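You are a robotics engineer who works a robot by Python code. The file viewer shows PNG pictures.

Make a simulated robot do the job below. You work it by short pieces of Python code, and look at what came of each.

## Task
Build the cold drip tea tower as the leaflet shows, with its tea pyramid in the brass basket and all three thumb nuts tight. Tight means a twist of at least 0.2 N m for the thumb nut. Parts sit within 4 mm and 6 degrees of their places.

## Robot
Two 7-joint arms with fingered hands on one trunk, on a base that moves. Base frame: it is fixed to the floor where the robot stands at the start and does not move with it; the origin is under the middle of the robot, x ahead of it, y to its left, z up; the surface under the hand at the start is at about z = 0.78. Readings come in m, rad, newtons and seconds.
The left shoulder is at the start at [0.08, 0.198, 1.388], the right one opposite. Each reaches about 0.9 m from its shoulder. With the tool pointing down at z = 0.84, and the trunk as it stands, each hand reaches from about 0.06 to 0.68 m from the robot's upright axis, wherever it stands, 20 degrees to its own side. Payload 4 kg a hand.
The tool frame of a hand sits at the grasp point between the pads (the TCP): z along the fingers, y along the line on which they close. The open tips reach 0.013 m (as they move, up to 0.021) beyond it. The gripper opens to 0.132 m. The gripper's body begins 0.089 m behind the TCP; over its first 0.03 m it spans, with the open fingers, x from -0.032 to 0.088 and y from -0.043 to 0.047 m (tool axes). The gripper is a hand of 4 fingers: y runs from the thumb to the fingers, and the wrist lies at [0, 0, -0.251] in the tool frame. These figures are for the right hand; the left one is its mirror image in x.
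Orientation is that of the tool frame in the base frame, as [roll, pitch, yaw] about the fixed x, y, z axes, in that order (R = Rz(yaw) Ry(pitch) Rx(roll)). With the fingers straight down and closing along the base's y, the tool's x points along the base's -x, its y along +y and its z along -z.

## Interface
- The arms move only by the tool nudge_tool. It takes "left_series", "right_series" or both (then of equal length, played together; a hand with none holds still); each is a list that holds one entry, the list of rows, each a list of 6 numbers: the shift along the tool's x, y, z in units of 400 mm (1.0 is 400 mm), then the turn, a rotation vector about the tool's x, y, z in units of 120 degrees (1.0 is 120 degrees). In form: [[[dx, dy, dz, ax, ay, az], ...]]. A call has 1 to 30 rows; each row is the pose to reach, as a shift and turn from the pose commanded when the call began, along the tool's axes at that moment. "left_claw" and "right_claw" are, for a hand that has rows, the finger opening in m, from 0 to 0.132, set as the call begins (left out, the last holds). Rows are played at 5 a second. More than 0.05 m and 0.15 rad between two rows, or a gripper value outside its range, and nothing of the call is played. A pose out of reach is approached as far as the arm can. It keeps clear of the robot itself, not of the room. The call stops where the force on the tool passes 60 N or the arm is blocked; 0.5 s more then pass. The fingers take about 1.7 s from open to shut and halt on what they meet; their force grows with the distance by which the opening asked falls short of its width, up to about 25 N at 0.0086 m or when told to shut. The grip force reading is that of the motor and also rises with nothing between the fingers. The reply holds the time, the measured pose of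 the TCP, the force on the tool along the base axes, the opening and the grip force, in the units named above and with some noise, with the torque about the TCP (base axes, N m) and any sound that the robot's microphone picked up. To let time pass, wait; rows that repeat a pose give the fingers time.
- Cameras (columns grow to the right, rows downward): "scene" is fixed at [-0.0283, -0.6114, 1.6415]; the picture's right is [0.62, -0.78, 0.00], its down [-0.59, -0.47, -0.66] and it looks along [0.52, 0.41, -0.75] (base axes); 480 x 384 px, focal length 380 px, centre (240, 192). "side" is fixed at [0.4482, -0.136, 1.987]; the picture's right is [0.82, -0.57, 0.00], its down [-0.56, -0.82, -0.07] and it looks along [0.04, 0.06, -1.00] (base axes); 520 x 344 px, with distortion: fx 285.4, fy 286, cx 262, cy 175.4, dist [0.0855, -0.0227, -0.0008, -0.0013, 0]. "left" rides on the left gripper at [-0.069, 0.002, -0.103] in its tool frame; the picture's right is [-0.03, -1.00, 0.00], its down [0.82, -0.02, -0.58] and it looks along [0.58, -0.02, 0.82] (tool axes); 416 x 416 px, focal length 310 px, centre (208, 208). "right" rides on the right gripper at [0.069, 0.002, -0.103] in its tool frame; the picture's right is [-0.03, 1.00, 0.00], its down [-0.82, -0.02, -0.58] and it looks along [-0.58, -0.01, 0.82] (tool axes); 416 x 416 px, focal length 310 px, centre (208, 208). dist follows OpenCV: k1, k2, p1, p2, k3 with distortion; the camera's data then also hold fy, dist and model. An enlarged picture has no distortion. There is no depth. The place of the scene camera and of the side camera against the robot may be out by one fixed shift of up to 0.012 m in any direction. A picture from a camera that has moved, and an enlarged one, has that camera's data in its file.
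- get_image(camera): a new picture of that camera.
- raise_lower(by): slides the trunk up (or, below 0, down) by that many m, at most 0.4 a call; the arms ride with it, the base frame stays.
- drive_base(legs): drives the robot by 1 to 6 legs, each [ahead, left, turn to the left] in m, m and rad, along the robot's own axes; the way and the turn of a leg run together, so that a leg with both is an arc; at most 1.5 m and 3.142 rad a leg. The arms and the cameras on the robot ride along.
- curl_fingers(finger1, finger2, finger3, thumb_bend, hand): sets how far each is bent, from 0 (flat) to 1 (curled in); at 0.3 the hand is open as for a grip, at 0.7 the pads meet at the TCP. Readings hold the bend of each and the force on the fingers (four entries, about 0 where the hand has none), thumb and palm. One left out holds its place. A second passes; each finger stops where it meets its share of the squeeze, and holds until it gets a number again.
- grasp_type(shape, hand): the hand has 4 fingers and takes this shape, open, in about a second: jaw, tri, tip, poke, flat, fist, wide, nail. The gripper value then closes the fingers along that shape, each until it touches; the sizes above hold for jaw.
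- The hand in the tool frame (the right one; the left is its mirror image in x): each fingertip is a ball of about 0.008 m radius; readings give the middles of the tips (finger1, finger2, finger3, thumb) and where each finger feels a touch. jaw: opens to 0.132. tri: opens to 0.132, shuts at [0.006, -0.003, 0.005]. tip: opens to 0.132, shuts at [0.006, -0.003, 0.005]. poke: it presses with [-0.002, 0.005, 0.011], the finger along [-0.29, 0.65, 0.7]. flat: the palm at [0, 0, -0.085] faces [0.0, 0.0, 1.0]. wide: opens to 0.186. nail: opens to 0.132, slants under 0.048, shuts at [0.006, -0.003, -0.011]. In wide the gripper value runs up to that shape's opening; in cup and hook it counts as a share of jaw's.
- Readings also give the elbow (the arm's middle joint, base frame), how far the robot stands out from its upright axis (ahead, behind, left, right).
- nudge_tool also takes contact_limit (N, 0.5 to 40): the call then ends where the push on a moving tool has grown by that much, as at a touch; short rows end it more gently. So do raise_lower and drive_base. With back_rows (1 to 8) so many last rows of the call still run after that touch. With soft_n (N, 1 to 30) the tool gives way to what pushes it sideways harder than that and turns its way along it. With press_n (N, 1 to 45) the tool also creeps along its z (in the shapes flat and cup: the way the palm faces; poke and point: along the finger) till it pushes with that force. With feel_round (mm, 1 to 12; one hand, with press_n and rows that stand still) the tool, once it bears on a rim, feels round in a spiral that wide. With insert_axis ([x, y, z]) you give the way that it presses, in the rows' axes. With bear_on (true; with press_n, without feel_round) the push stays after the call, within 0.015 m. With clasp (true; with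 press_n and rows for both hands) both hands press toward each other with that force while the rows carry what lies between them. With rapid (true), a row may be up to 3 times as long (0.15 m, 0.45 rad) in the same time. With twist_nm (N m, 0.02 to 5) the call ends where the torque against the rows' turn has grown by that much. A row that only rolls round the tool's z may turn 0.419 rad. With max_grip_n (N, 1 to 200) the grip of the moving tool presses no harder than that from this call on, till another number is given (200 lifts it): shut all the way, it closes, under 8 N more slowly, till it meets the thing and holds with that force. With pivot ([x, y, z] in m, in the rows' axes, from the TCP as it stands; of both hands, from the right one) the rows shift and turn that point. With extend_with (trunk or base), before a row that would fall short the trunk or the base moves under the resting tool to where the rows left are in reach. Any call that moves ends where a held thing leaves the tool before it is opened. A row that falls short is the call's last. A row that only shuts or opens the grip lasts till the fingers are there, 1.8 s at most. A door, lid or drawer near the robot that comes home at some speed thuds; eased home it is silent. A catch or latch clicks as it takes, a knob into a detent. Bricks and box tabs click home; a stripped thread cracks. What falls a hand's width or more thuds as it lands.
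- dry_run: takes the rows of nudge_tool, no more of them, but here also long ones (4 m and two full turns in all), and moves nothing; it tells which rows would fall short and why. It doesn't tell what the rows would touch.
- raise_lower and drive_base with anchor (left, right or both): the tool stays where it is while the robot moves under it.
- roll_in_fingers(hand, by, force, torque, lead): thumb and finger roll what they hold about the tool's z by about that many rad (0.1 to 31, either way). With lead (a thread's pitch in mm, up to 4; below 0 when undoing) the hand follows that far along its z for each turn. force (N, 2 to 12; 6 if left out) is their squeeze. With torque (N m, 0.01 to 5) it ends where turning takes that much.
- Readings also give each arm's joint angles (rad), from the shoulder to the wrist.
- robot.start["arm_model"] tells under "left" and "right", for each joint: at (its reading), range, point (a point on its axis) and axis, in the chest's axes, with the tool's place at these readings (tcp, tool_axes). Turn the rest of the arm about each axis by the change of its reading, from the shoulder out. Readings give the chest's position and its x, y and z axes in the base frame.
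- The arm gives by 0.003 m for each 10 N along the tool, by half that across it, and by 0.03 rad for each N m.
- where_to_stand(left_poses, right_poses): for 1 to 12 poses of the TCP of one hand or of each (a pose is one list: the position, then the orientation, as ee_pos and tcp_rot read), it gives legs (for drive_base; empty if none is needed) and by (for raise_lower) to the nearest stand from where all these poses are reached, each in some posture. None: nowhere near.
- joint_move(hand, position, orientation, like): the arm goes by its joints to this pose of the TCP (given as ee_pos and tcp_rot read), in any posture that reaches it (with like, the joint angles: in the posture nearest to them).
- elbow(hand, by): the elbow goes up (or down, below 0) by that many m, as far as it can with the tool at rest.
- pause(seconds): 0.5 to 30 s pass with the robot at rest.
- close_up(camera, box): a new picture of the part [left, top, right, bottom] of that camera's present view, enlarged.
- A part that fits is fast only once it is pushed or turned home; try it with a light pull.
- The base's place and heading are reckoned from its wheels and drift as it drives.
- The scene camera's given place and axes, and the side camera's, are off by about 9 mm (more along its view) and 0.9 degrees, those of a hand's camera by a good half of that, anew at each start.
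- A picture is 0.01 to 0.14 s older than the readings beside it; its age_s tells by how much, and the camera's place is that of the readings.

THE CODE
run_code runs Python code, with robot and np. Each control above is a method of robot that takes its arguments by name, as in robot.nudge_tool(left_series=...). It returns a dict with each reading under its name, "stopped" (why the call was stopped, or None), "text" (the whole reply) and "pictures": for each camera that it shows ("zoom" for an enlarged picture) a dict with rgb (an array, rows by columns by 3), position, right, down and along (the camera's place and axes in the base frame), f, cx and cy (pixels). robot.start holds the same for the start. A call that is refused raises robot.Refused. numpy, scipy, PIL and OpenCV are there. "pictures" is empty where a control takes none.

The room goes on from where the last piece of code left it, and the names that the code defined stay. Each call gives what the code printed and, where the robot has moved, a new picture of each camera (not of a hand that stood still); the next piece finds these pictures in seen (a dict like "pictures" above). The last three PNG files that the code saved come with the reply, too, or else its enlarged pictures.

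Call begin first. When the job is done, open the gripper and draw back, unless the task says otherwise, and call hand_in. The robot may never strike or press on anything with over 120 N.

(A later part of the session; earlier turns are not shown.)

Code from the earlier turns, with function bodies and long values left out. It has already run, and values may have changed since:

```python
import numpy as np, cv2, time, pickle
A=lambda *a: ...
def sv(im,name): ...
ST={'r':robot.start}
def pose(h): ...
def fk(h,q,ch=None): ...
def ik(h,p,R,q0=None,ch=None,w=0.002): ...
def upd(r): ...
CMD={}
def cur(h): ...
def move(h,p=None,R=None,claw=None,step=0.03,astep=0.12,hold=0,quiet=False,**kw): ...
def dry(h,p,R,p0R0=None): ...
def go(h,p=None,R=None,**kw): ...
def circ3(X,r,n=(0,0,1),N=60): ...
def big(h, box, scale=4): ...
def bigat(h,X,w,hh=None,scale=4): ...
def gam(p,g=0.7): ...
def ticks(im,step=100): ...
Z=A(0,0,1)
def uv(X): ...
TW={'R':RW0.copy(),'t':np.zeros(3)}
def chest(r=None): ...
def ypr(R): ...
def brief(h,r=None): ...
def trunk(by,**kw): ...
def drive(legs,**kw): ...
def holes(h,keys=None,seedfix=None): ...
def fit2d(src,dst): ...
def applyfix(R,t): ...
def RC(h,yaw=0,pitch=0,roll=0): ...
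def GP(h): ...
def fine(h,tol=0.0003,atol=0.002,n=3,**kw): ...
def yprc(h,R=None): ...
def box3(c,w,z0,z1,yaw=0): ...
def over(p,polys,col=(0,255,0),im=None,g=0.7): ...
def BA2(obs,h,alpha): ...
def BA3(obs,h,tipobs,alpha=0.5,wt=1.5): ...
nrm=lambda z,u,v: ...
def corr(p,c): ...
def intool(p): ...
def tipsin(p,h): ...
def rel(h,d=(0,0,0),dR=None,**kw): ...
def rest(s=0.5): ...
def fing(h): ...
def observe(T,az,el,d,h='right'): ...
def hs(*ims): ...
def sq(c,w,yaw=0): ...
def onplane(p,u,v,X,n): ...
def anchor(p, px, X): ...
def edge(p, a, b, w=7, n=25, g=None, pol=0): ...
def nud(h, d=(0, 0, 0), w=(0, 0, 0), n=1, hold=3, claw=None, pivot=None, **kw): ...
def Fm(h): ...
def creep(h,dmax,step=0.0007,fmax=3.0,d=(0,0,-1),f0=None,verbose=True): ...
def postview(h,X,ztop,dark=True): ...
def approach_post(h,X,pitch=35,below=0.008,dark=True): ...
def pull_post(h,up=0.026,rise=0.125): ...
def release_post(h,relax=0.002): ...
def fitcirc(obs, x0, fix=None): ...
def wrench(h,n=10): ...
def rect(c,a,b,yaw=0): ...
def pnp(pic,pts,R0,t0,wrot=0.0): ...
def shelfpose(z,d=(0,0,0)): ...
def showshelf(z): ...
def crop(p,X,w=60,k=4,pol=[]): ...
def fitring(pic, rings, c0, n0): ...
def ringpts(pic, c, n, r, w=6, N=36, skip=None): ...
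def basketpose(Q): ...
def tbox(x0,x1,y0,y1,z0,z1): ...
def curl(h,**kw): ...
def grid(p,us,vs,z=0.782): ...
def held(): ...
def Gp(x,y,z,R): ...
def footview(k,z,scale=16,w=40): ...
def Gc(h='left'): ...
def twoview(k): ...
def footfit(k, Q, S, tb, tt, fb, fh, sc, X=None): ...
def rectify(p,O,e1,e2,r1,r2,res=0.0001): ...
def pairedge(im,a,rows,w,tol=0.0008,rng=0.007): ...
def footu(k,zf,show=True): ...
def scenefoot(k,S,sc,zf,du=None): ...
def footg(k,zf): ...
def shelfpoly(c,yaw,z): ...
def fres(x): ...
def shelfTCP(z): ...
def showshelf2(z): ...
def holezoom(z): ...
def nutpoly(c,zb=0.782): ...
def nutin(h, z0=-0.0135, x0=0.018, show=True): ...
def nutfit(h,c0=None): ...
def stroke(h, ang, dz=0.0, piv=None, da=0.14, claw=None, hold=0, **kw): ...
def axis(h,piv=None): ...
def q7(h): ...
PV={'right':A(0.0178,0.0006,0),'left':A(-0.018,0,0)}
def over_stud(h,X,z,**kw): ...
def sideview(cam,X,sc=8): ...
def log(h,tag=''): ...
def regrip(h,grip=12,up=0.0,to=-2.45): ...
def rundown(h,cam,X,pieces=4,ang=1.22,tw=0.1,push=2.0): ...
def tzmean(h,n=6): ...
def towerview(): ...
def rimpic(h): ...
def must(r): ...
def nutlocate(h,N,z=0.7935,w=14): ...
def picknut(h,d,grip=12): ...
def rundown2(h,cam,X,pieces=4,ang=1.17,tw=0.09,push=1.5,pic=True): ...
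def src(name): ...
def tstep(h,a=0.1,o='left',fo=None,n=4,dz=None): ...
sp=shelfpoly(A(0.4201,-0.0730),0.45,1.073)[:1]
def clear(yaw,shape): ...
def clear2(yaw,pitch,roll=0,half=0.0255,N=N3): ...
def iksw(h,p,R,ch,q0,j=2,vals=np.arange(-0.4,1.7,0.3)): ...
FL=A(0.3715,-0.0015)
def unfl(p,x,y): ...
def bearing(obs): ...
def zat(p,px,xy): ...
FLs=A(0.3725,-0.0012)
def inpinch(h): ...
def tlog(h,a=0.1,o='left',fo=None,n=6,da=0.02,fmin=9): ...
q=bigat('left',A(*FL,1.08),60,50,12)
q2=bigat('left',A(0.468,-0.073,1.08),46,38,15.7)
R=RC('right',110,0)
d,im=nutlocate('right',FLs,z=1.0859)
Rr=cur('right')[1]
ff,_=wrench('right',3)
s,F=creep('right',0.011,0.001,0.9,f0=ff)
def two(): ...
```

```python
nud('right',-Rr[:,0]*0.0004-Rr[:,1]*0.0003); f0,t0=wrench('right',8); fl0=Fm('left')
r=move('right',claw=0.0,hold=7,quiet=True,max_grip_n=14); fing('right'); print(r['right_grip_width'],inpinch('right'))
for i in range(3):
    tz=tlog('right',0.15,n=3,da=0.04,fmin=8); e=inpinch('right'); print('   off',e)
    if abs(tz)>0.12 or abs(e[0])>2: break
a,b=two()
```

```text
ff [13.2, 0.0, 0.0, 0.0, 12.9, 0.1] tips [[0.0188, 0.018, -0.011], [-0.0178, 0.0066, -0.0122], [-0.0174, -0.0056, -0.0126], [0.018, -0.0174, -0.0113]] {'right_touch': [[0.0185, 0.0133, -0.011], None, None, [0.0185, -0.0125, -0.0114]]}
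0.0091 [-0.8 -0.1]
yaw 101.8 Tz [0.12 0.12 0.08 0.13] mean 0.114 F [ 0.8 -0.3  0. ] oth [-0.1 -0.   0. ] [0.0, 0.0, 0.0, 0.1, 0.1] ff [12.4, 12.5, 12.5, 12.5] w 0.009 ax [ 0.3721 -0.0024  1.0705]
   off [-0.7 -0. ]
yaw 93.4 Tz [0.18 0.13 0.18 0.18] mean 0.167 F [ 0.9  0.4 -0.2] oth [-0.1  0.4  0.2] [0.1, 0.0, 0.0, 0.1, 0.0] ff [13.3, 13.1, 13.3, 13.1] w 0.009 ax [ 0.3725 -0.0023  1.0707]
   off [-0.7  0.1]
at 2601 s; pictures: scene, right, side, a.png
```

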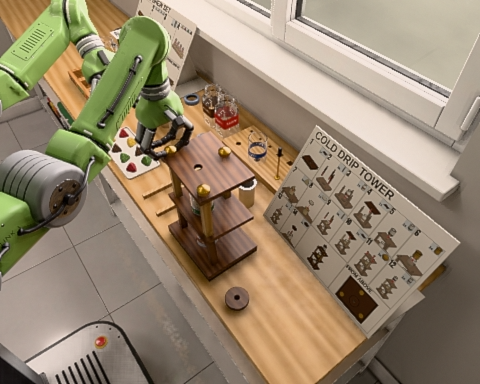

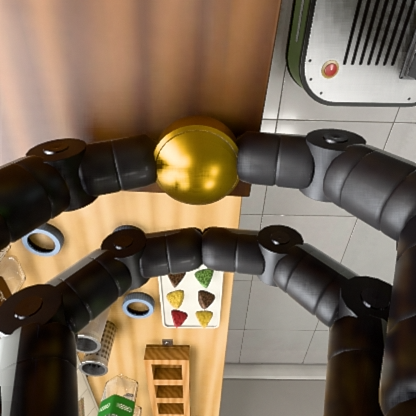

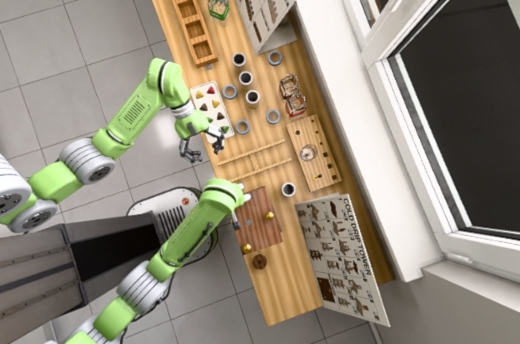

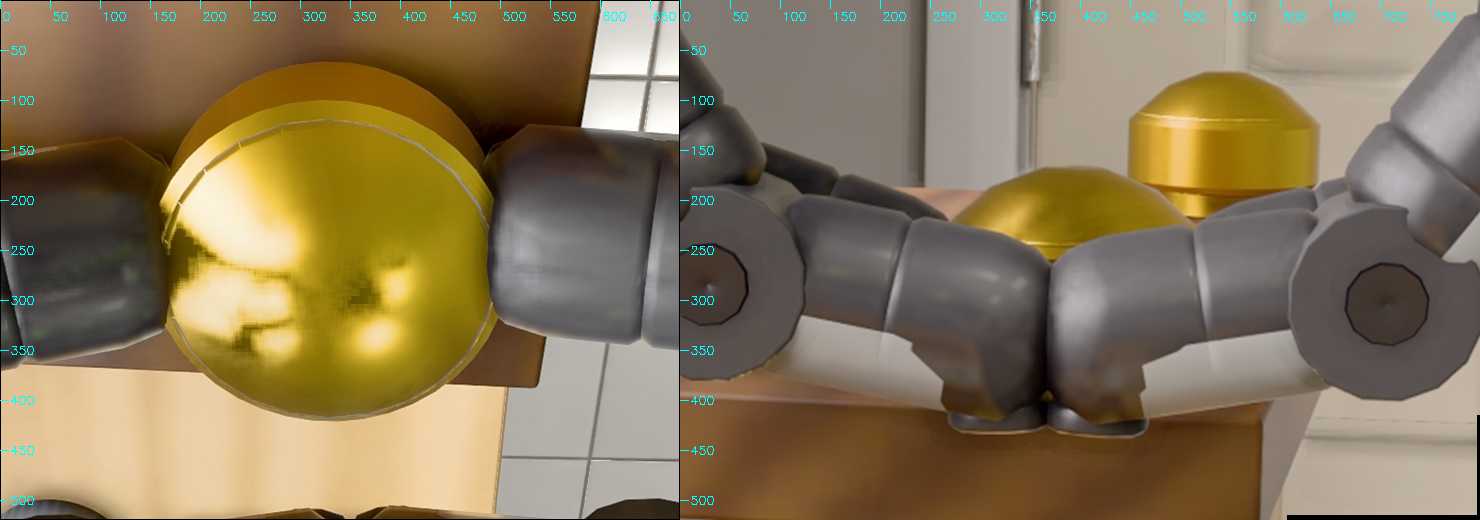

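```python
r=move('right',claw=0.0,hold=4,quiet=True,max_grip_n=24); fing('right'); print(r['right_grip_width'])
ims=[]
for i in range(3):
    tz=tlog('right',0.09,n=6,fmin=15); e=inpinch('right'); print('   off',e)
    ims.append(ticks(over(bigat('side',A(0.42,-0.09,1.07),70,70,6),sp,g=0.8),50))
    if abs(tz)>0.29 or abs(e[0])>2: break
sv(hs(*ims),'a.png')
```

```text
ff [23.1, 0.1, 0.1, 0.0, 23.9, 0.0] tips [[0.0172, 0.0172, -0.0114], [-0.018, 0.005, -0.0117], [-0.0182, -0.0047, -0.0126], [0.0176, -0.0175, -0.0113]] {'right_touch': [[0.0184, 0.013, -0.0111], None, None, [0.0184, -0.0113, -0.011]]}
0.0081
yaw 88.3 Tz [0.21 0.22 0.2  0.21 0.19 0.24 0.21] mean 0.211 F [ 0.9  0.9 -0.2] oth [ 0.3  0.1 -0.1] [0.0, 0.1, 0.0, 0.1, 0.1] ff [23.7, 23.8, 24.0, 24.1, 24.1, 24.0, 24.1] w 0.0081 ax [ 0.3734 -0.0036  1.0706]
   off [-1.   0.4]
yaw 83.1 Tz [0.26 0.26 0.2  0.22 0.24 0.21 0.21] mean 0.229 F [ 1.2  1.1 -0.1] oth [0.3 0.2 0.5] [0.0, 0.0, 0.0, 0.0, 0.1] ff [24.2, 24.2, 24.2, 24.2, 24.3, 24.2, 24.2] w 0.0081 ax [ 0.3729 -0.0022  1.0706]
   off [-1.   0.5]
yaw 77.8 Tz [0.25 0.23 0.26 0.25 0.25 0.25 0.23] mean 0.248 F [ 1.   0.4 -0.2] oth [0.3 0.3 0.3] [0.0, 0.0, 0.1, 0.0, 0.1] ff [24.1, 24.1, 24.1, 24.1, 24.2, 24.1, 24.1] w 0.0077 ax [ 0.372  -0.0017  1.0704]
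   off [-0.5  0.4]
at 2616 s; pictures: scene, right, side, a.png
```

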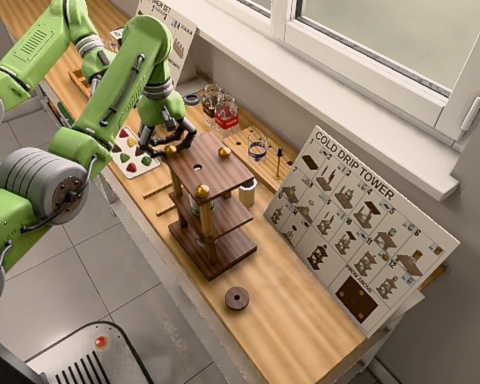

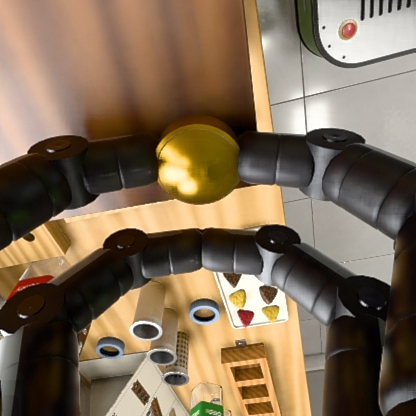

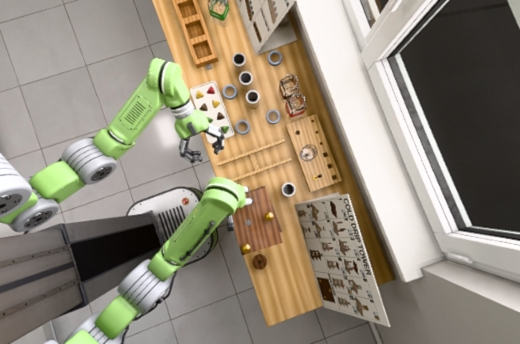

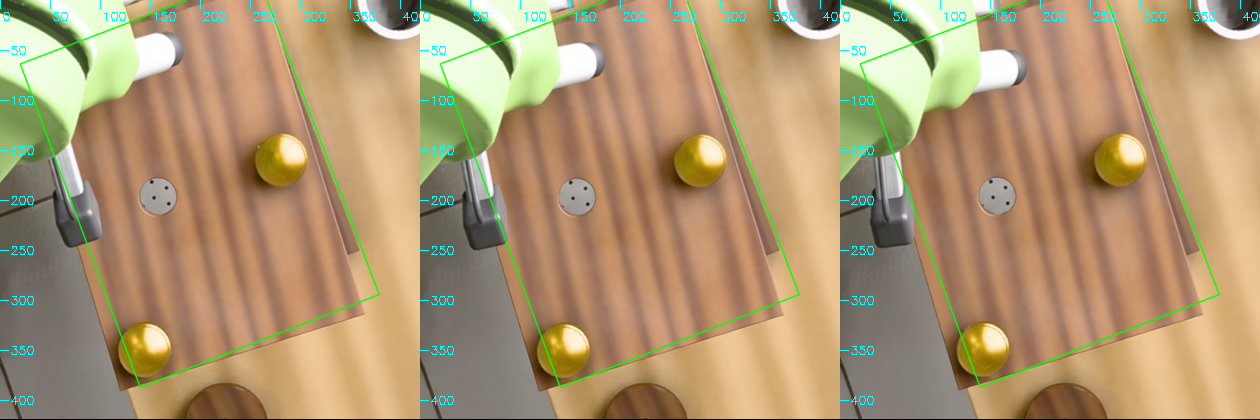

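```python
for i in range(5):
    tz=tlog('right',0.1,n=6,fmin=15); e=inpinch('right'); print('   off',e)
    if abs(tz)>0.305 or abs(e[0])>2: break
tzmean('right',8)
sv(ticks(over(bigat('side',A(0.42,-0.09,1.07),70,70,6),sp,g=0.8),50),'a.png')
```

```text
yaw 72.2 Tz [0.29 0.29 0.29 0.3  0.26 0.27 0.29] mean 0.285 F [ 1.2  0.9 -0.1] oth [0.4 0.1 0.3] [0.1, 0.0, 0.1, 0.0, 0.0] ff [24.3, 24.3, 24.4, 24.2, 24.2, 24.2, 24.2] w 0.0075 ax [ 0.373  -0.0011  1.0706]
   off [-0.6  0.4]
yaw 66.7 Tz [0.27 0.31 0.35 0.31 0.32 0.32 0.32] mean 0.314 F [ 1.1  0.8 -0. ] oth [0.2 0.2 0.1] [0.1, 0.0, 0.1, 0.0, 0.0] ff [24.7, 24.6, 24.8, 24.8, 24.7, 24.7, 24.8] w 0.0077 ax [ 0.3725 -0.0021  1.0705]
   off [-0.7  0.5]
  mean F [ 1.   0.8 -0.1] Tz about nut 0.299 (raw 0.310) q7 -0.199 ff [24.8, 0.0, 0.0, 0.1, 25.3]
at 2630 s; pictures: scene, right, side, a.png
```

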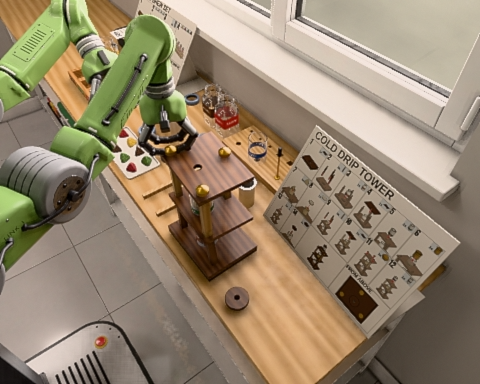

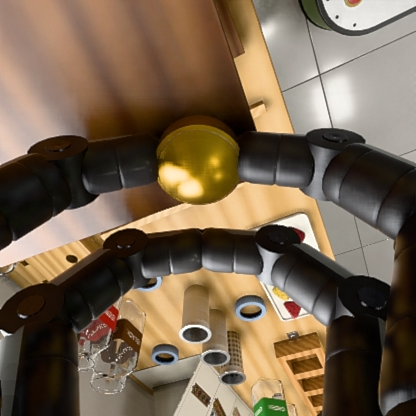

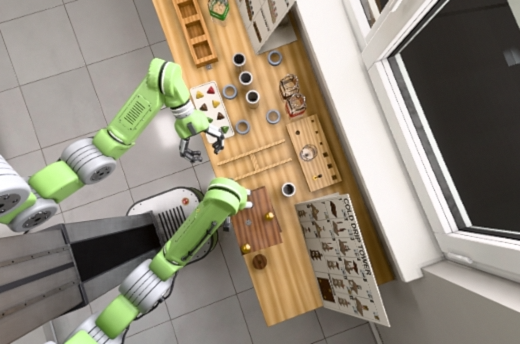

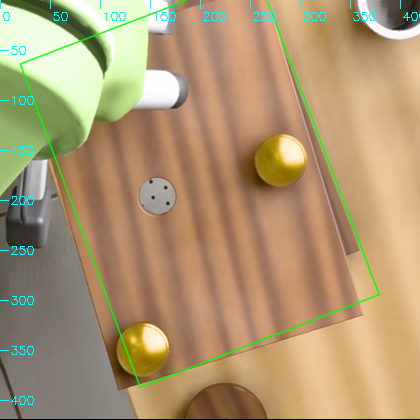

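```python
ims=[]
for i in range(6):
    tz=tlog('right',-0.06,n=3,fmin=15,da=0.012)
    ims.append(ticks(over(bigat('side',A(0.42,-0.09,1.07),70,70,5),sp,g=0.8),50))
    if tz<0.0: break
sv(hs(*ims[-4:]),'a.png')
```

```text
yaw 69.6 Tz [0.16 0.16 0.2  0.17] mean 0.171 F [0.8 1.1 0.8] oth [-0.1 -0.2  0.4] [0.0, 0.0, 0.0, 0.1, 0.1] ff [23.8, 23.8, 23.9, 23.8] w 0.0077 ax [ 0.3715 -0.0026  1.0696]
yaw 72.9 Tz [0.08 0.04 0.08 0.1 ] mean 0.077 F [0.6 0.6 1. ] oth [ 0.1 -0.2  0.1] [0.0, 0.0, 0.1, 0.1, 0.1] ff [23.2, 23.3, 23.2, 23.3] w 0.0077 ax [ 0.3715 -0.0018  1.0701]
yaw 76.2 Tz [0.02 0.06 0.04 0.04] mean 0.040 F [-0.2  0.2  0.2] oth [0.2 0.4 0.1] [0.1, 0.0, 0.0, 0.0, 0.0] ff [23.4, 23.4, 23.4, 23.4] w 0.0075 ax [ 0.3726 -0.0023  1.0704]
yaw 79.5 Tz [-0.06 -0.13 -0.12 -0.09] mean -0.097 F [-0.8 -0.2  0. ] oth [0.4 0.4 0.1] [0.1, 0.0, 0.0, 0.0, 0.0] ff [23.2, 24.7, 24.2, 24.1] w 0.0075 ax [ 0.3738 -0.0033  1.0695]
at 2642 s; pictures: scene, right, side, a.png
```

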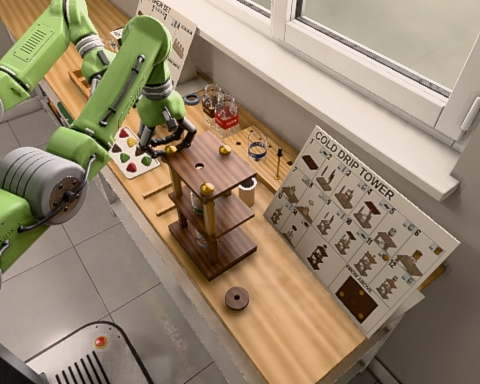

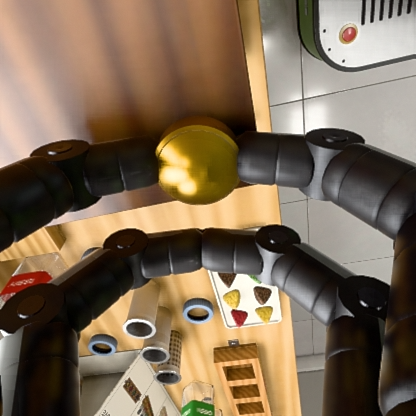

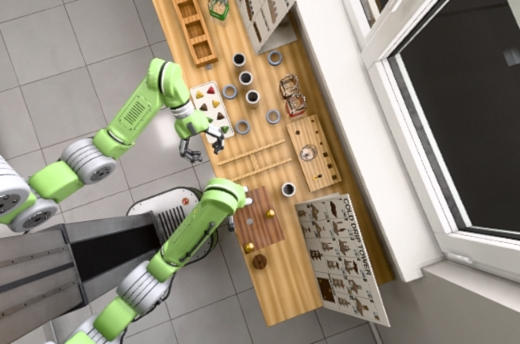

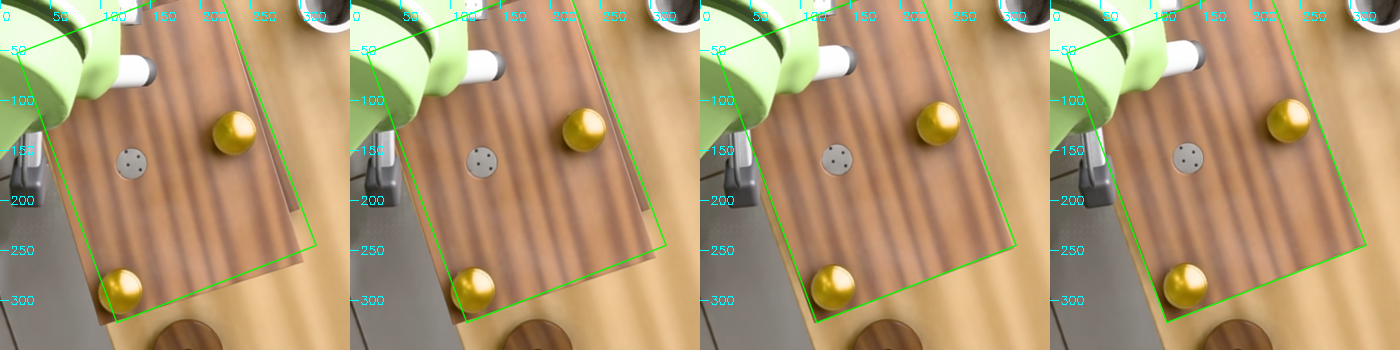

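```python
tlog('right',0.035,n=2,fmin=15,da=0.012)
nud('right',[0,0,0.001],claw=0.039,hold=7); log('right','open')
must(rel('right',[0,0,0.043],step=0.008)); assert pose('right')[0][2]>1.11
c,Rc=chest(); c=A(c[0],c[1],1.43); q0=A(ST['r']['right_joint angles'])
sh=fk('right',q0,(c,Rc))[2]; print(sh.round(3))
for z in (1.15,1.2,1.25,1.3,1.33):
    row=[]
    for dist in (0.45,0.5,0.55,0.6,0.65,0.7):
        p=A(c[0]+0.08+dist,-0.12,z); q,e=ik('right',p,RC('right',40,0),q0=q0,ch=(c,Rc),w=0.0003); row.append('%.3f'%e+('*' if e<0.002 else ' '))
    print(z,row)
```

```text
yaw 77.6 Tz [-0.06 -0.02 -0.02] mean -0.031 F [ 0.1  0.2 -0. ] oth [0.3 0.4 0.3] [0.0, 0.0, 0.0, 0.1, 0.0] ff [24.1, 24.0, 24.0] w 0.0074 ax [ 0.3724 -0.0033  1.0701]
open q7 -0.36 axis [ 0.3722 -0.0015  1.0717] F [ 0.3  0.  -0.1] Tz 0.01 ff [0.0, 0.0, 0.1, 0.0, 0.1]  []
R p [0.3767 0.0151 1.1133] ypr [77.59 -0.11 -0.38] F [ 0.1  0.3 -0.9] T [-0.02  0.    0.01] w 0.0389 gf 0.1 
[[-0.033 -0.201  1.53 ]
 [-0.033 -0.201  1.43 ]
 [-0.031 -0.2    1.262]
 [ 0.117 -0.121  1.295]
 [ 0.208 -0.072  1.305]
 [ 0.373  0.017  1.395]
 [ 0.373  0.017  1.325]]
1.15 ['0.000*', '0.000*', '0.000*', '0.000*', '0.006 ', '0.044 ']
1.2 ['0.013 ', '0.000*', '0.000*', '0.000*', '0.006 ', '0.044 ']
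1.25 ['0.031 ', '0.003 ', '0.000*', '0.000*', '0.009 ', '0.047 ']
1.3 ['0.054 ', '0.030 ', '0.006 ', '0.000*', '0.014 ', '0.052 ']
1.33 ['0.069 ', '0.046 ', '0.020 ', '0.000*', '0.019 ', '0.056 ']
at 2648 s; pictures: scene, right, side
```

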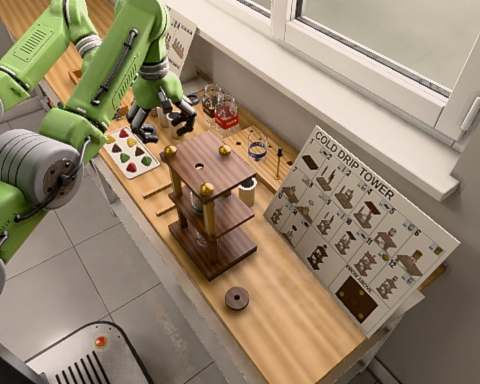

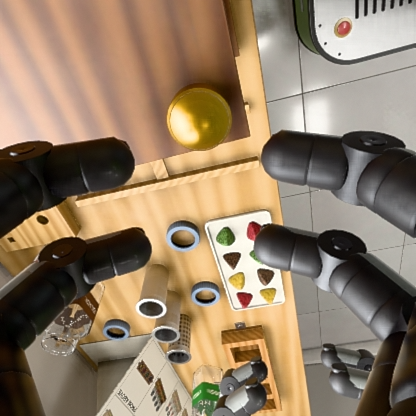

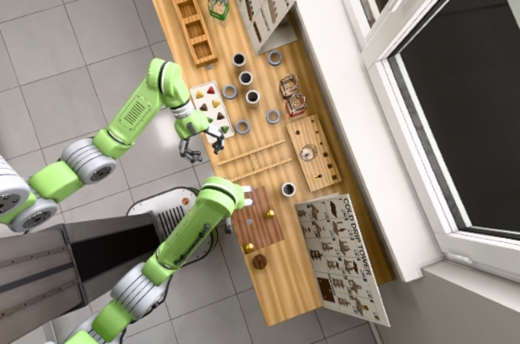

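```python
go('right',A(0.40,-0.15,1.125),RC('right',60,10),step=0.025)
go('right',A(0.37,-0.30,1.12),RC('right',25,30),step=0.025)
go('right',A(0.42,-0.31,1.02),RC('right',5,25),step=0.025)
```

```text
R p [ 0.4027 -0.1501  1.1245] ypr [60.46 10.14 -0.09] F [-0.  -0.2  0.1] T [ 0.03 -0.02  0.  ] w 0.0389 gf 0.1 
R p [ 0.3707 -0.2999  1.1174] ypr [25.28 30.02  0.15] F [-0.9 -0.2 -0.9] T [ 0.02 -0.   -0.01] w 0.0389 gf 0.1 
R p [ 0.4218 -0.3096  1.0168] ypr [ 5.04 24.98  0.03] F [-0.3 -0.4 -0.1] T [-0.    0.02  0.02] w 0.0389 gf 0.0
at 2653 s; pictures: scene, right, side
```

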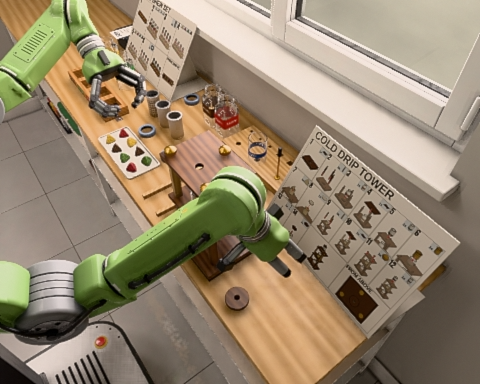

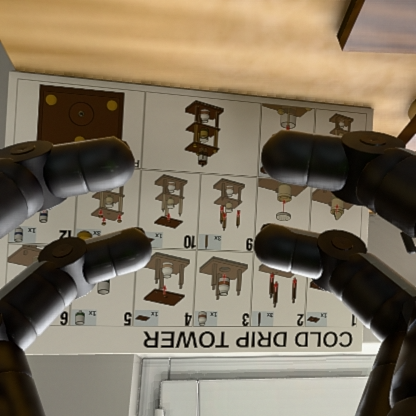

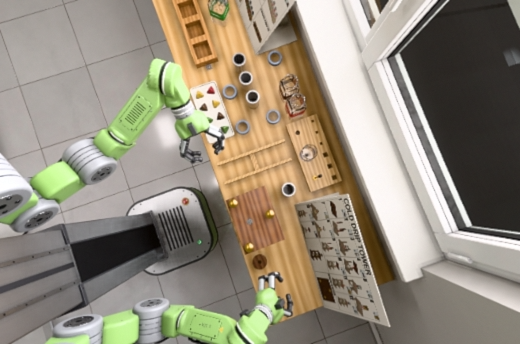

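```python
upd(robot.grasp_type(shape='jaw',hand='right'))
a=big('right',[255,90,375,185],6); b=big('right',[160,90,250,180],6.33); c=big('right',[0,165,85,260],6)
sv(hs(gam(a,0.7)[::-1,::-1].copy(),gam(b,0.7)[::-1,::-1].copy(),gam(c,0.7)[::-1,::-1].copy()),'a.png')
```

```text
at 2654 s; pictures: scene, right, side, a.png
```

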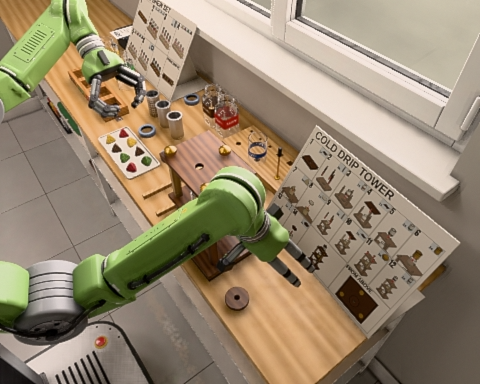

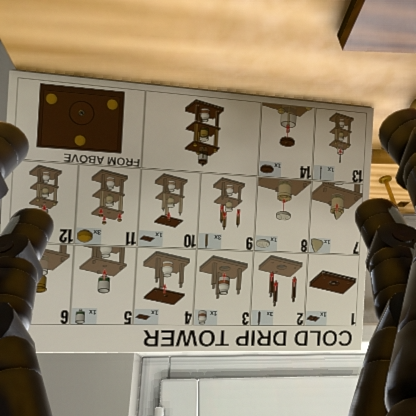

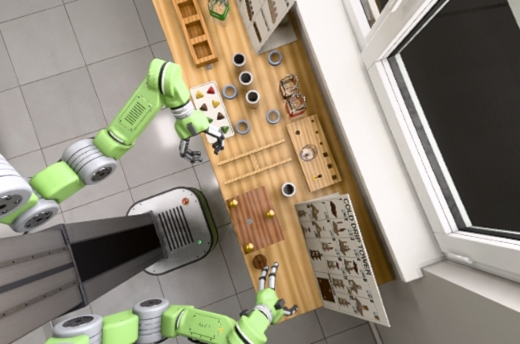

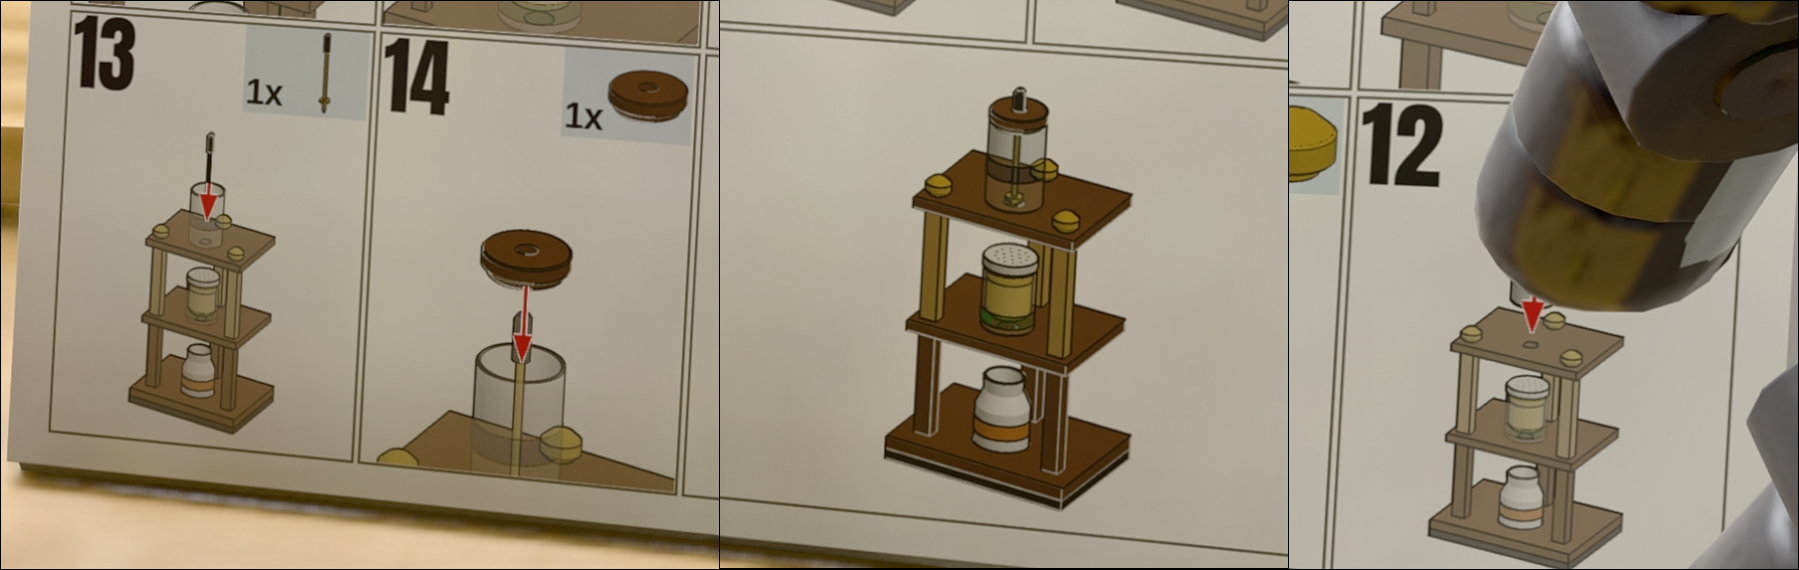

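```python
move('right',claw=0.02,hold=6,quiet=True)
go('right',A(0.33,-0.42,1.08),RC('right',-10,15),step=0.03)
go('right',A(0.22,-0.56,1.08),RC('right',-40,10),step=0.03)
print(np.round(ST['r']['right_joint angles'],2),TW['R']@A(ST['r']['right_elbow'])+TW['t'])
go('left',A(0.42,0.20,1.10),RC('left',-45,20),step=0.025)
go('left',A(0.46,0.20,1.10),RC('left',0,0),step=0.025)
upd(robot.grasp_type(shape='jaw',hand='left')); move('left',claw=0.066,hold=5,quiet=True)
c,Rc=chest(); q0=A(ST['r']['left_joint angles']); print(c)
for du in (0.115,0.13):
  for cz in (1.36,1.33,1.30,1.27):
    print(du,cz,[round(ik('left',A(0.6965,0.084,z),RC('left',0,0),q0=q0,ch=(A(c[0]+du,c[1],cz),Rc),w=0.0003)[1],4) for z in (0.878,0.95)],[round(ik('left',A(0.695,-0.0165,z),RC('left',-20,0),q0=q0,ch=(A(c[0]+du,c[1],cz),Rc),w=0.0003)[1],4) for z in (0.92,0.97)])
```

```text
R p [ 0.3309 -0.4201  1.0769] ypr [-9.68 15.24  0.49] F [-0.5 -1.  -1.1] T [ 0.03 -0.03  0.01] w 0.0201 gf 0.2 
R p [ 0.2228 -0.5606  1.0764] ypr [-39.65   9.97   0.26] F [-0.7 -0.9 -0.2] T [-0.02 -0.01  0.04] w 0.0201 gf 0.1 
[ 0.99 -0.23  1.27  1.13  2.09  2.65  0.21] [ 0.0342 -0.303   1.1818]
L p [0.4166 0.201  1.1006] ypr [134.94 -20.05  -0.09] F [-0.4 -0.5  0.4] T [-0.03 -0.01  0.01] w 0.0387 gf 0.0 
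L p [0.4599 0.2012 1.1001] ypr [-179.97    0.17   -0.15] F [ 0.3 -0.3  0.7] T [-0.04 -0.02 -0.04] w 0.0387 gf 0.1 
[-0.113  -0.0085  1.4154]
0.115 1.36 [0.0169, 0.0001] [0.0238, 0.0141]
0.115 1.33 [0.0092, 0.0] [0.0176, 0.0097]
0.115 1.3 [0.0025, 0.0] [0.0125, 0.0064]
0.115 1.27 [0.0, 0.0] [0.0085, 0.0041]
0.13 1.36 [0.006, 0.0] [0.0131, 0.0033]
0.13 1.33 [0.0, 0.0] [0.0069, 0.0]
0.13 1.3 [0.0, 0.0] [0.0017, 0.0]
0.13 1.27 [0.0, 0.0] [0.0, 0.0]
at 2671 s; pictures: scene, right, left, side
```

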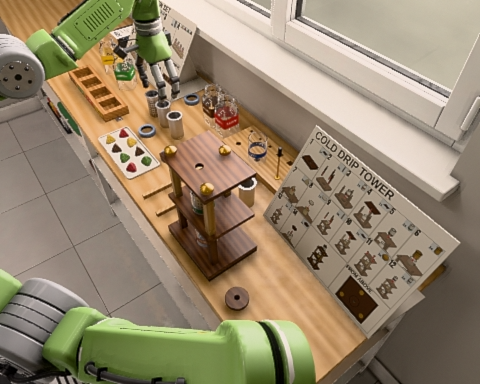

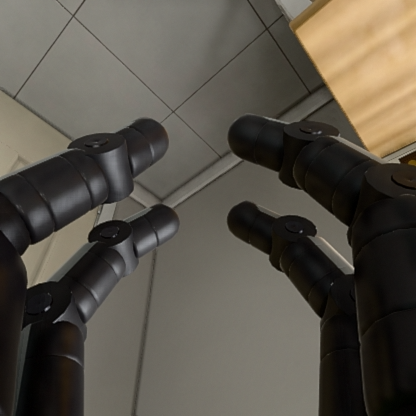

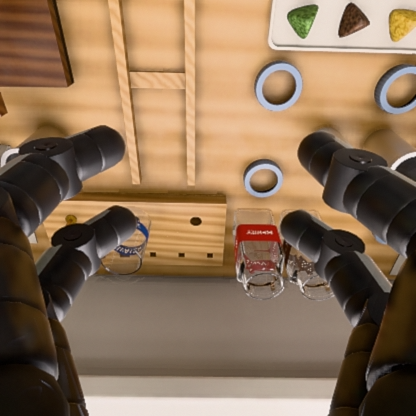

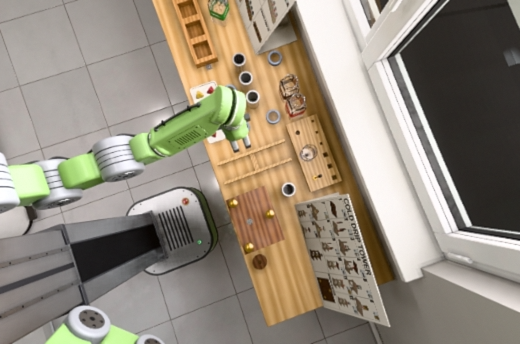

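```python
must(drive([[0.12,0,0]])); brief('left'); brief('right')
must(trunk(1.27-chest()[0][2])); brief('left'); brief('right')
go('left',A(0.655,0.10,0.97),RC('left',0,0),step=0.025)
```

```text
odo [0.0, -0.0049, -0.225] None
L p [0.5805 0.2081 1.1011] ypr [-179.91    0.     -0.09] F [-0.3 -0.4  0.5] T [ 0.    0.   -0.05] w 0.0656 gf 0.1 
R p [ 0.3487 -0.5571  1.0765] ypr [-39.31   9.97   0.09] F [-0.9 -0.4 -0.2] T [-0.02  0.01  0.05] w 0.0201 gf 0.0 
chest [ 0.0075 -0.0055  1.2728] None
L p [0.5784 0.2061 0.9548] ypr [-179.91   -0.06   -0.09] F [ 0.2  0.7 -0.1] T [ 0.   -0.02  0.02] w 0.0656 gf 0.0 
R p [ 0.346  -0.5563  0.9299] ypr [-39.42   9.97   0.09] F [ 0.7 -0.6  0.1] T [ 0.02  0.   -0.02] w 0.0201 gf 0.0 
L p [0.655  0.0997 0.97  ] ypr [-179.91   -0.     -0.21] F [ 0.1 -0.6  0.3] T [-0.02 -0.05  0.  ] w 0.0656 gf 0.1
at 2677 s; pictures: scene, right, left, side
```

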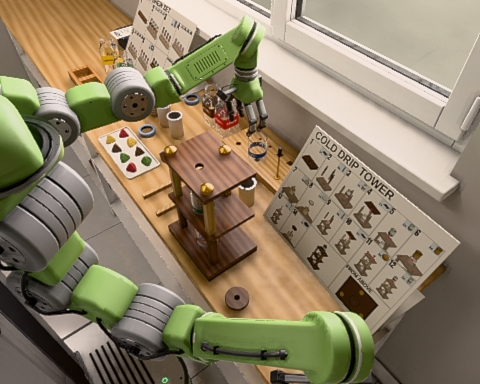

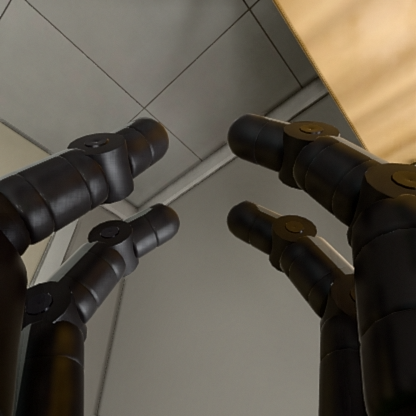

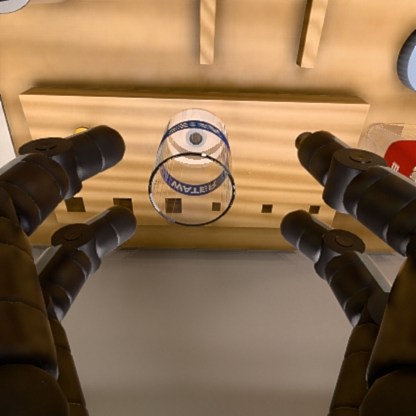

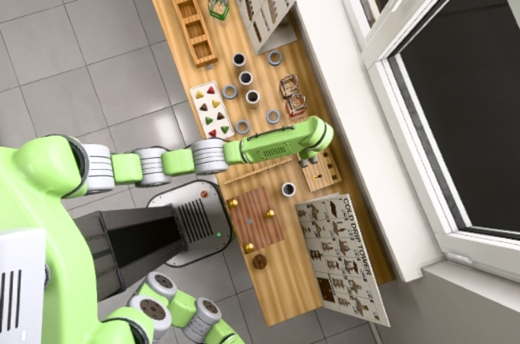

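```python
src('fitring')
Q=big('left',[135,95,250,240],5)
BG=A(0.6965,0.084,0.8996)
sv(ticks(over(Q,[circ3(BG,0.0294,Z),circ3(A(0.6965,0.084,0.8075),0.0294,Z)],g=0.8),50),'a.png')
```

```text
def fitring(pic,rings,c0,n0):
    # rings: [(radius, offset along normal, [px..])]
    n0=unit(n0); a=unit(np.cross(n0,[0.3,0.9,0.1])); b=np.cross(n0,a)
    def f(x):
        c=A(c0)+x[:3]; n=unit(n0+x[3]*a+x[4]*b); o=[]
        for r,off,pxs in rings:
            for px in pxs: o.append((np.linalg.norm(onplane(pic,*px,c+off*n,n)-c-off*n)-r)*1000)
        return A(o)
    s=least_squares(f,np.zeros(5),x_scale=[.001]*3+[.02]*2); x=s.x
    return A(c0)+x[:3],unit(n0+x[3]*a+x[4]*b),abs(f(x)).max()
at 2677 s; pictures: a.png
```

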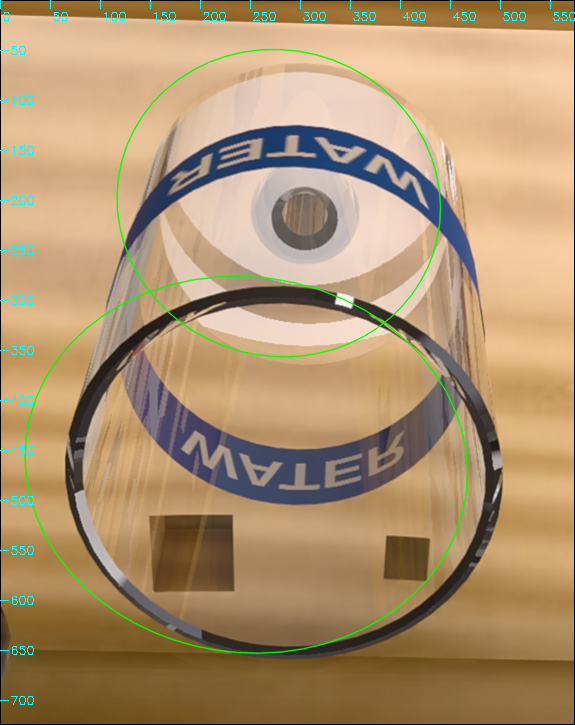

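```python
x,e=fitcirc([(Q,[(285,287),(66,460),(502,480),(295,658)])],[0.6965,0.089,0.8996,0.0294],fix={2:0.8996}); print(x,e)
go('left',A(x[0],x[1],0.925),RC('left',0,0),step=0.015)
Q=big('left',[125,40,300,230],4)
sv(ticks(over(Q,[circ3(A(x[0],x[1],0.8996),x[3],Z)],g=0.8),50),'a.png'); print(Q['pt'])
```

```text
[0.6975 0.089  0.8996 0.0291] 0.02
L p [0.6958 0.0877 0.925 ] ypr [-179.91    0.11   -0.21] F [ 0.4 -0.1  0.1] T [ 0.    0.02 -0.01] w 0.0656 gf 0.1 
[0.6963 0.0885 0.9259]
at 2678 s; pictures: scene, left, side, a.png
```

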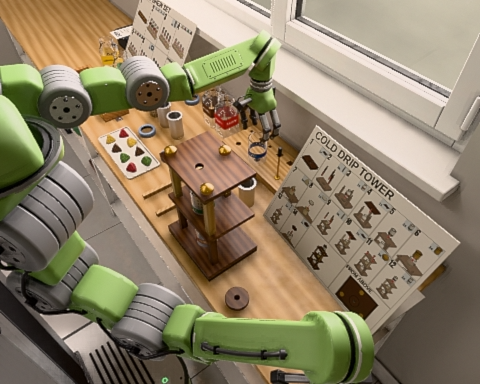

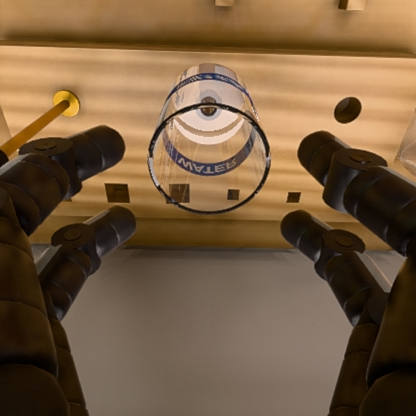

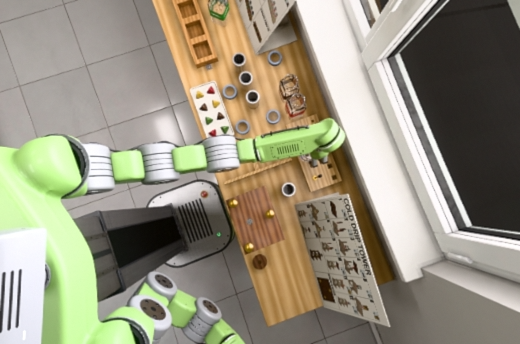

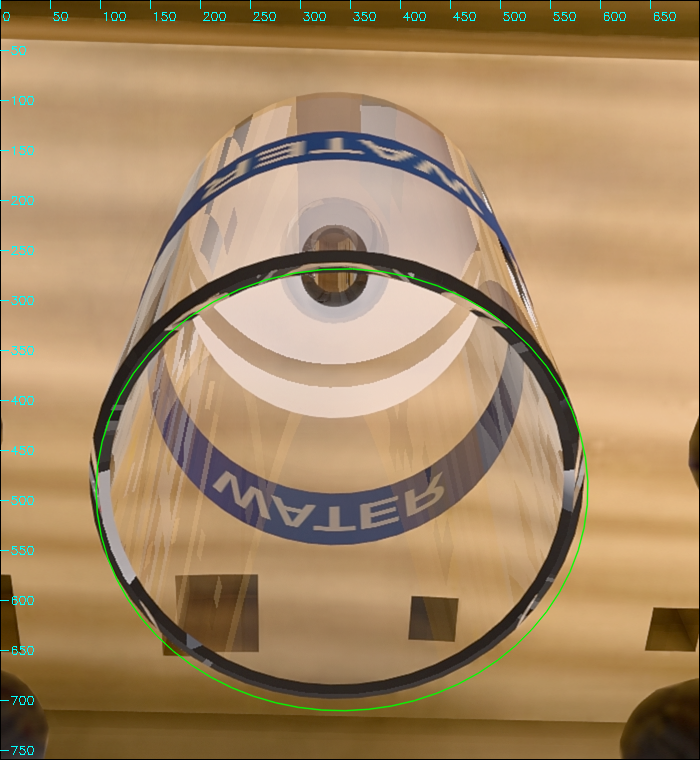

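```python
x,e=fitcirc([(Q,[(335,249),(90,470),(585,470),(335,697)])],[0.6965,0.089,0.8996,0.0294],fix={3:0.0292}); print(x,e,x[:2]-Q['pt'][:2])
d=x[:2]-Q['pt'][:2]
must(rel('left',[d[0],d[1],-0.012],step=0.006))
must(rel('left',[0,0,-0.028],step=0.007,contact_limit=2))
Q=intool(big('left',[100,90,330,330],3))
sv(ticks(over(Q,[circ3(A(0,0,-(x[2]-pose('left')[0][2])),0.0292,Z)],g=0.8),50),'a.png')
```

```text
[0.6957 0.0884 0.8988 0.0292] 0.02 [-0.0005 -0.0001]
L p [0.6974 0.0893 0.9123] ypr [-179.91   -0.06   -0.09] F [-1.   0.3  0.4] T [ 0.04  0.01 -0.01] w 0.0656 gf 0.0 
L p [0.6962 0.0904 0.8841] ypr [-179.91   -0.06   -0.21] F [-0.3  0.5 -0.3] T [-0.02 -0.03  0.01] w 0.0656 gf 0.0
at 2681 s; pictures: scene, left, side, a.png
```

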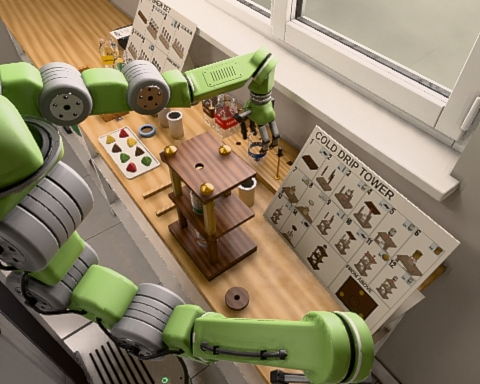

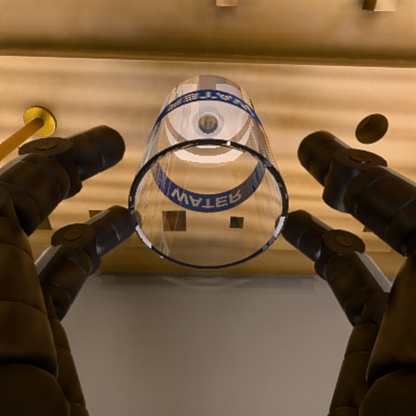

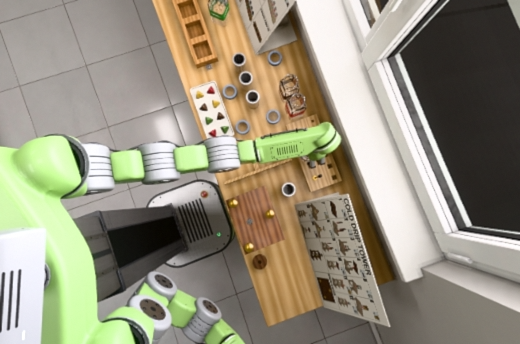

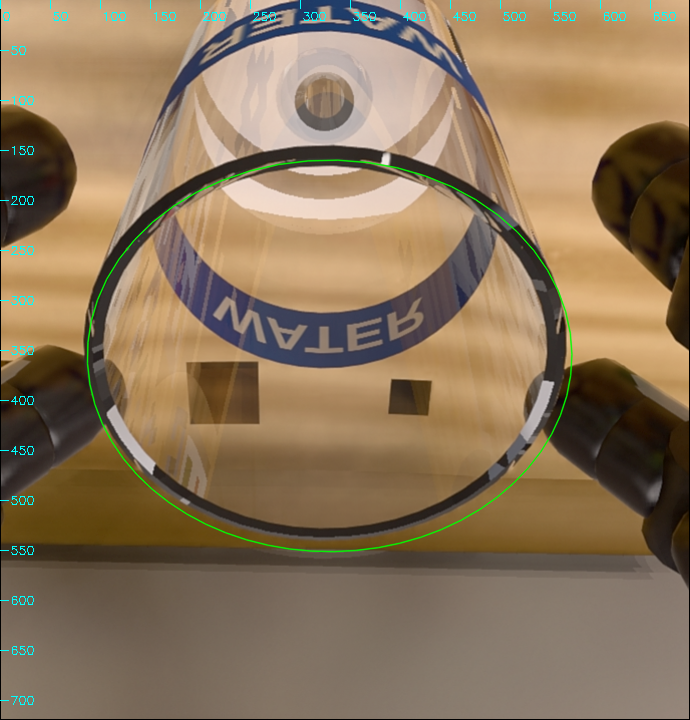

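```python
def rimtool(Q,pts,z0=-0.015):
    x,e=fitcirc([(Q,pts)],[0,0,z0,0.0292],fix={3:0.0292}); print('rim in tool',x,e); return x
x=rimtool(Q,[(330,145),(85,345),(567,345),(325,538)])
R=cur('left')[1]; nud('left',R@A(x[0],x[1],0))
fl0,tl0=wrench('left',4)
r=move('left',claw=0.0,hold=8,max_grip_n=12); fing('left'); print((Fm('left')-fl0).round(1))
Qg=intool(big('left',[100,60,330,300],3))
must(rel('left',[0,0,0.008],step=0.002,hold=3)); print((Fm('left')-fl0).round(1))
must(rel('left',[0,0,0.04],step=0.006,hold=3)); print((Fm('left')-fl0).round(1)); fing('left')
Qh=intool(big('left',[100,60,330,300],3))
sv(hs(ticks(gam(Qg,0.8),50),ticks(gam(Qh,0.8),50)),'a.png')
```

```text
rim in tool [-0.001   0.0005 -0.0132  0.0292] 0.03
L p [0.6958 0.089  0.8856] ypr [-179.79   -0.06   -0.09] F [ 0.4 -0.4  0.6] T [-0.01  0.02 -0.03] w 0.042 gf 11.5 
  ff [10.1, 9.5, 9.9, 0.0, 9.1, 0.1] tips [[-0.0174, 0.0286, 0.0058], [0.0178, 0.0284, 0.0043], [0.0188, -0.027, 0.0052], [-0.0192, -0.0284, 0.0052]] {'left_touch': [[-0.0148, 0.0248, 0.0048], [0.0149, 0.0244, 0.005], [0.0147, -0.0235, 0.0049], [-0.016, -0.0244, 0.0048]]}
[-0.3 -0.  -0.1]
L p [0.6959 0.0887 0.8942] ypr [-179.91   -0.06   -0.09] F [ 0.2 -0.8 -0.7] T [-0.01 -0.04 -0.01] w 0.0423 gf 12.0 
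[ 0.2 -0.  -1.1]
L p [0.6956 0.088  0.9336] ypr [-179.91   -0.06   -0.21] F [-0.1  0.3 -1.3] T [0.02 0.01 0.04] w 0.0423 gf 12.4 
[-0.1 -0.1 -1.1]
  ff [10.4, 9.7, 10.0, 0.0, 9.4, 0.0] tips [[-0.0174, 0.0286, 0.0058], [0.0178, 0.0284, 0.0043], [0.0188, -0.027, 0.0052], [-0.0192, -0.0284, 0.0052]] {'left_touch': [[-0.015, 0.0253, 0.0049], [0.015, 0.0237, 0.0043], [0.0158, -0.0228, 0.0046], [-0.0159, -0.0237, 0.0042]]}
at 2691 s; pictures: scene, left, side, a.png
```

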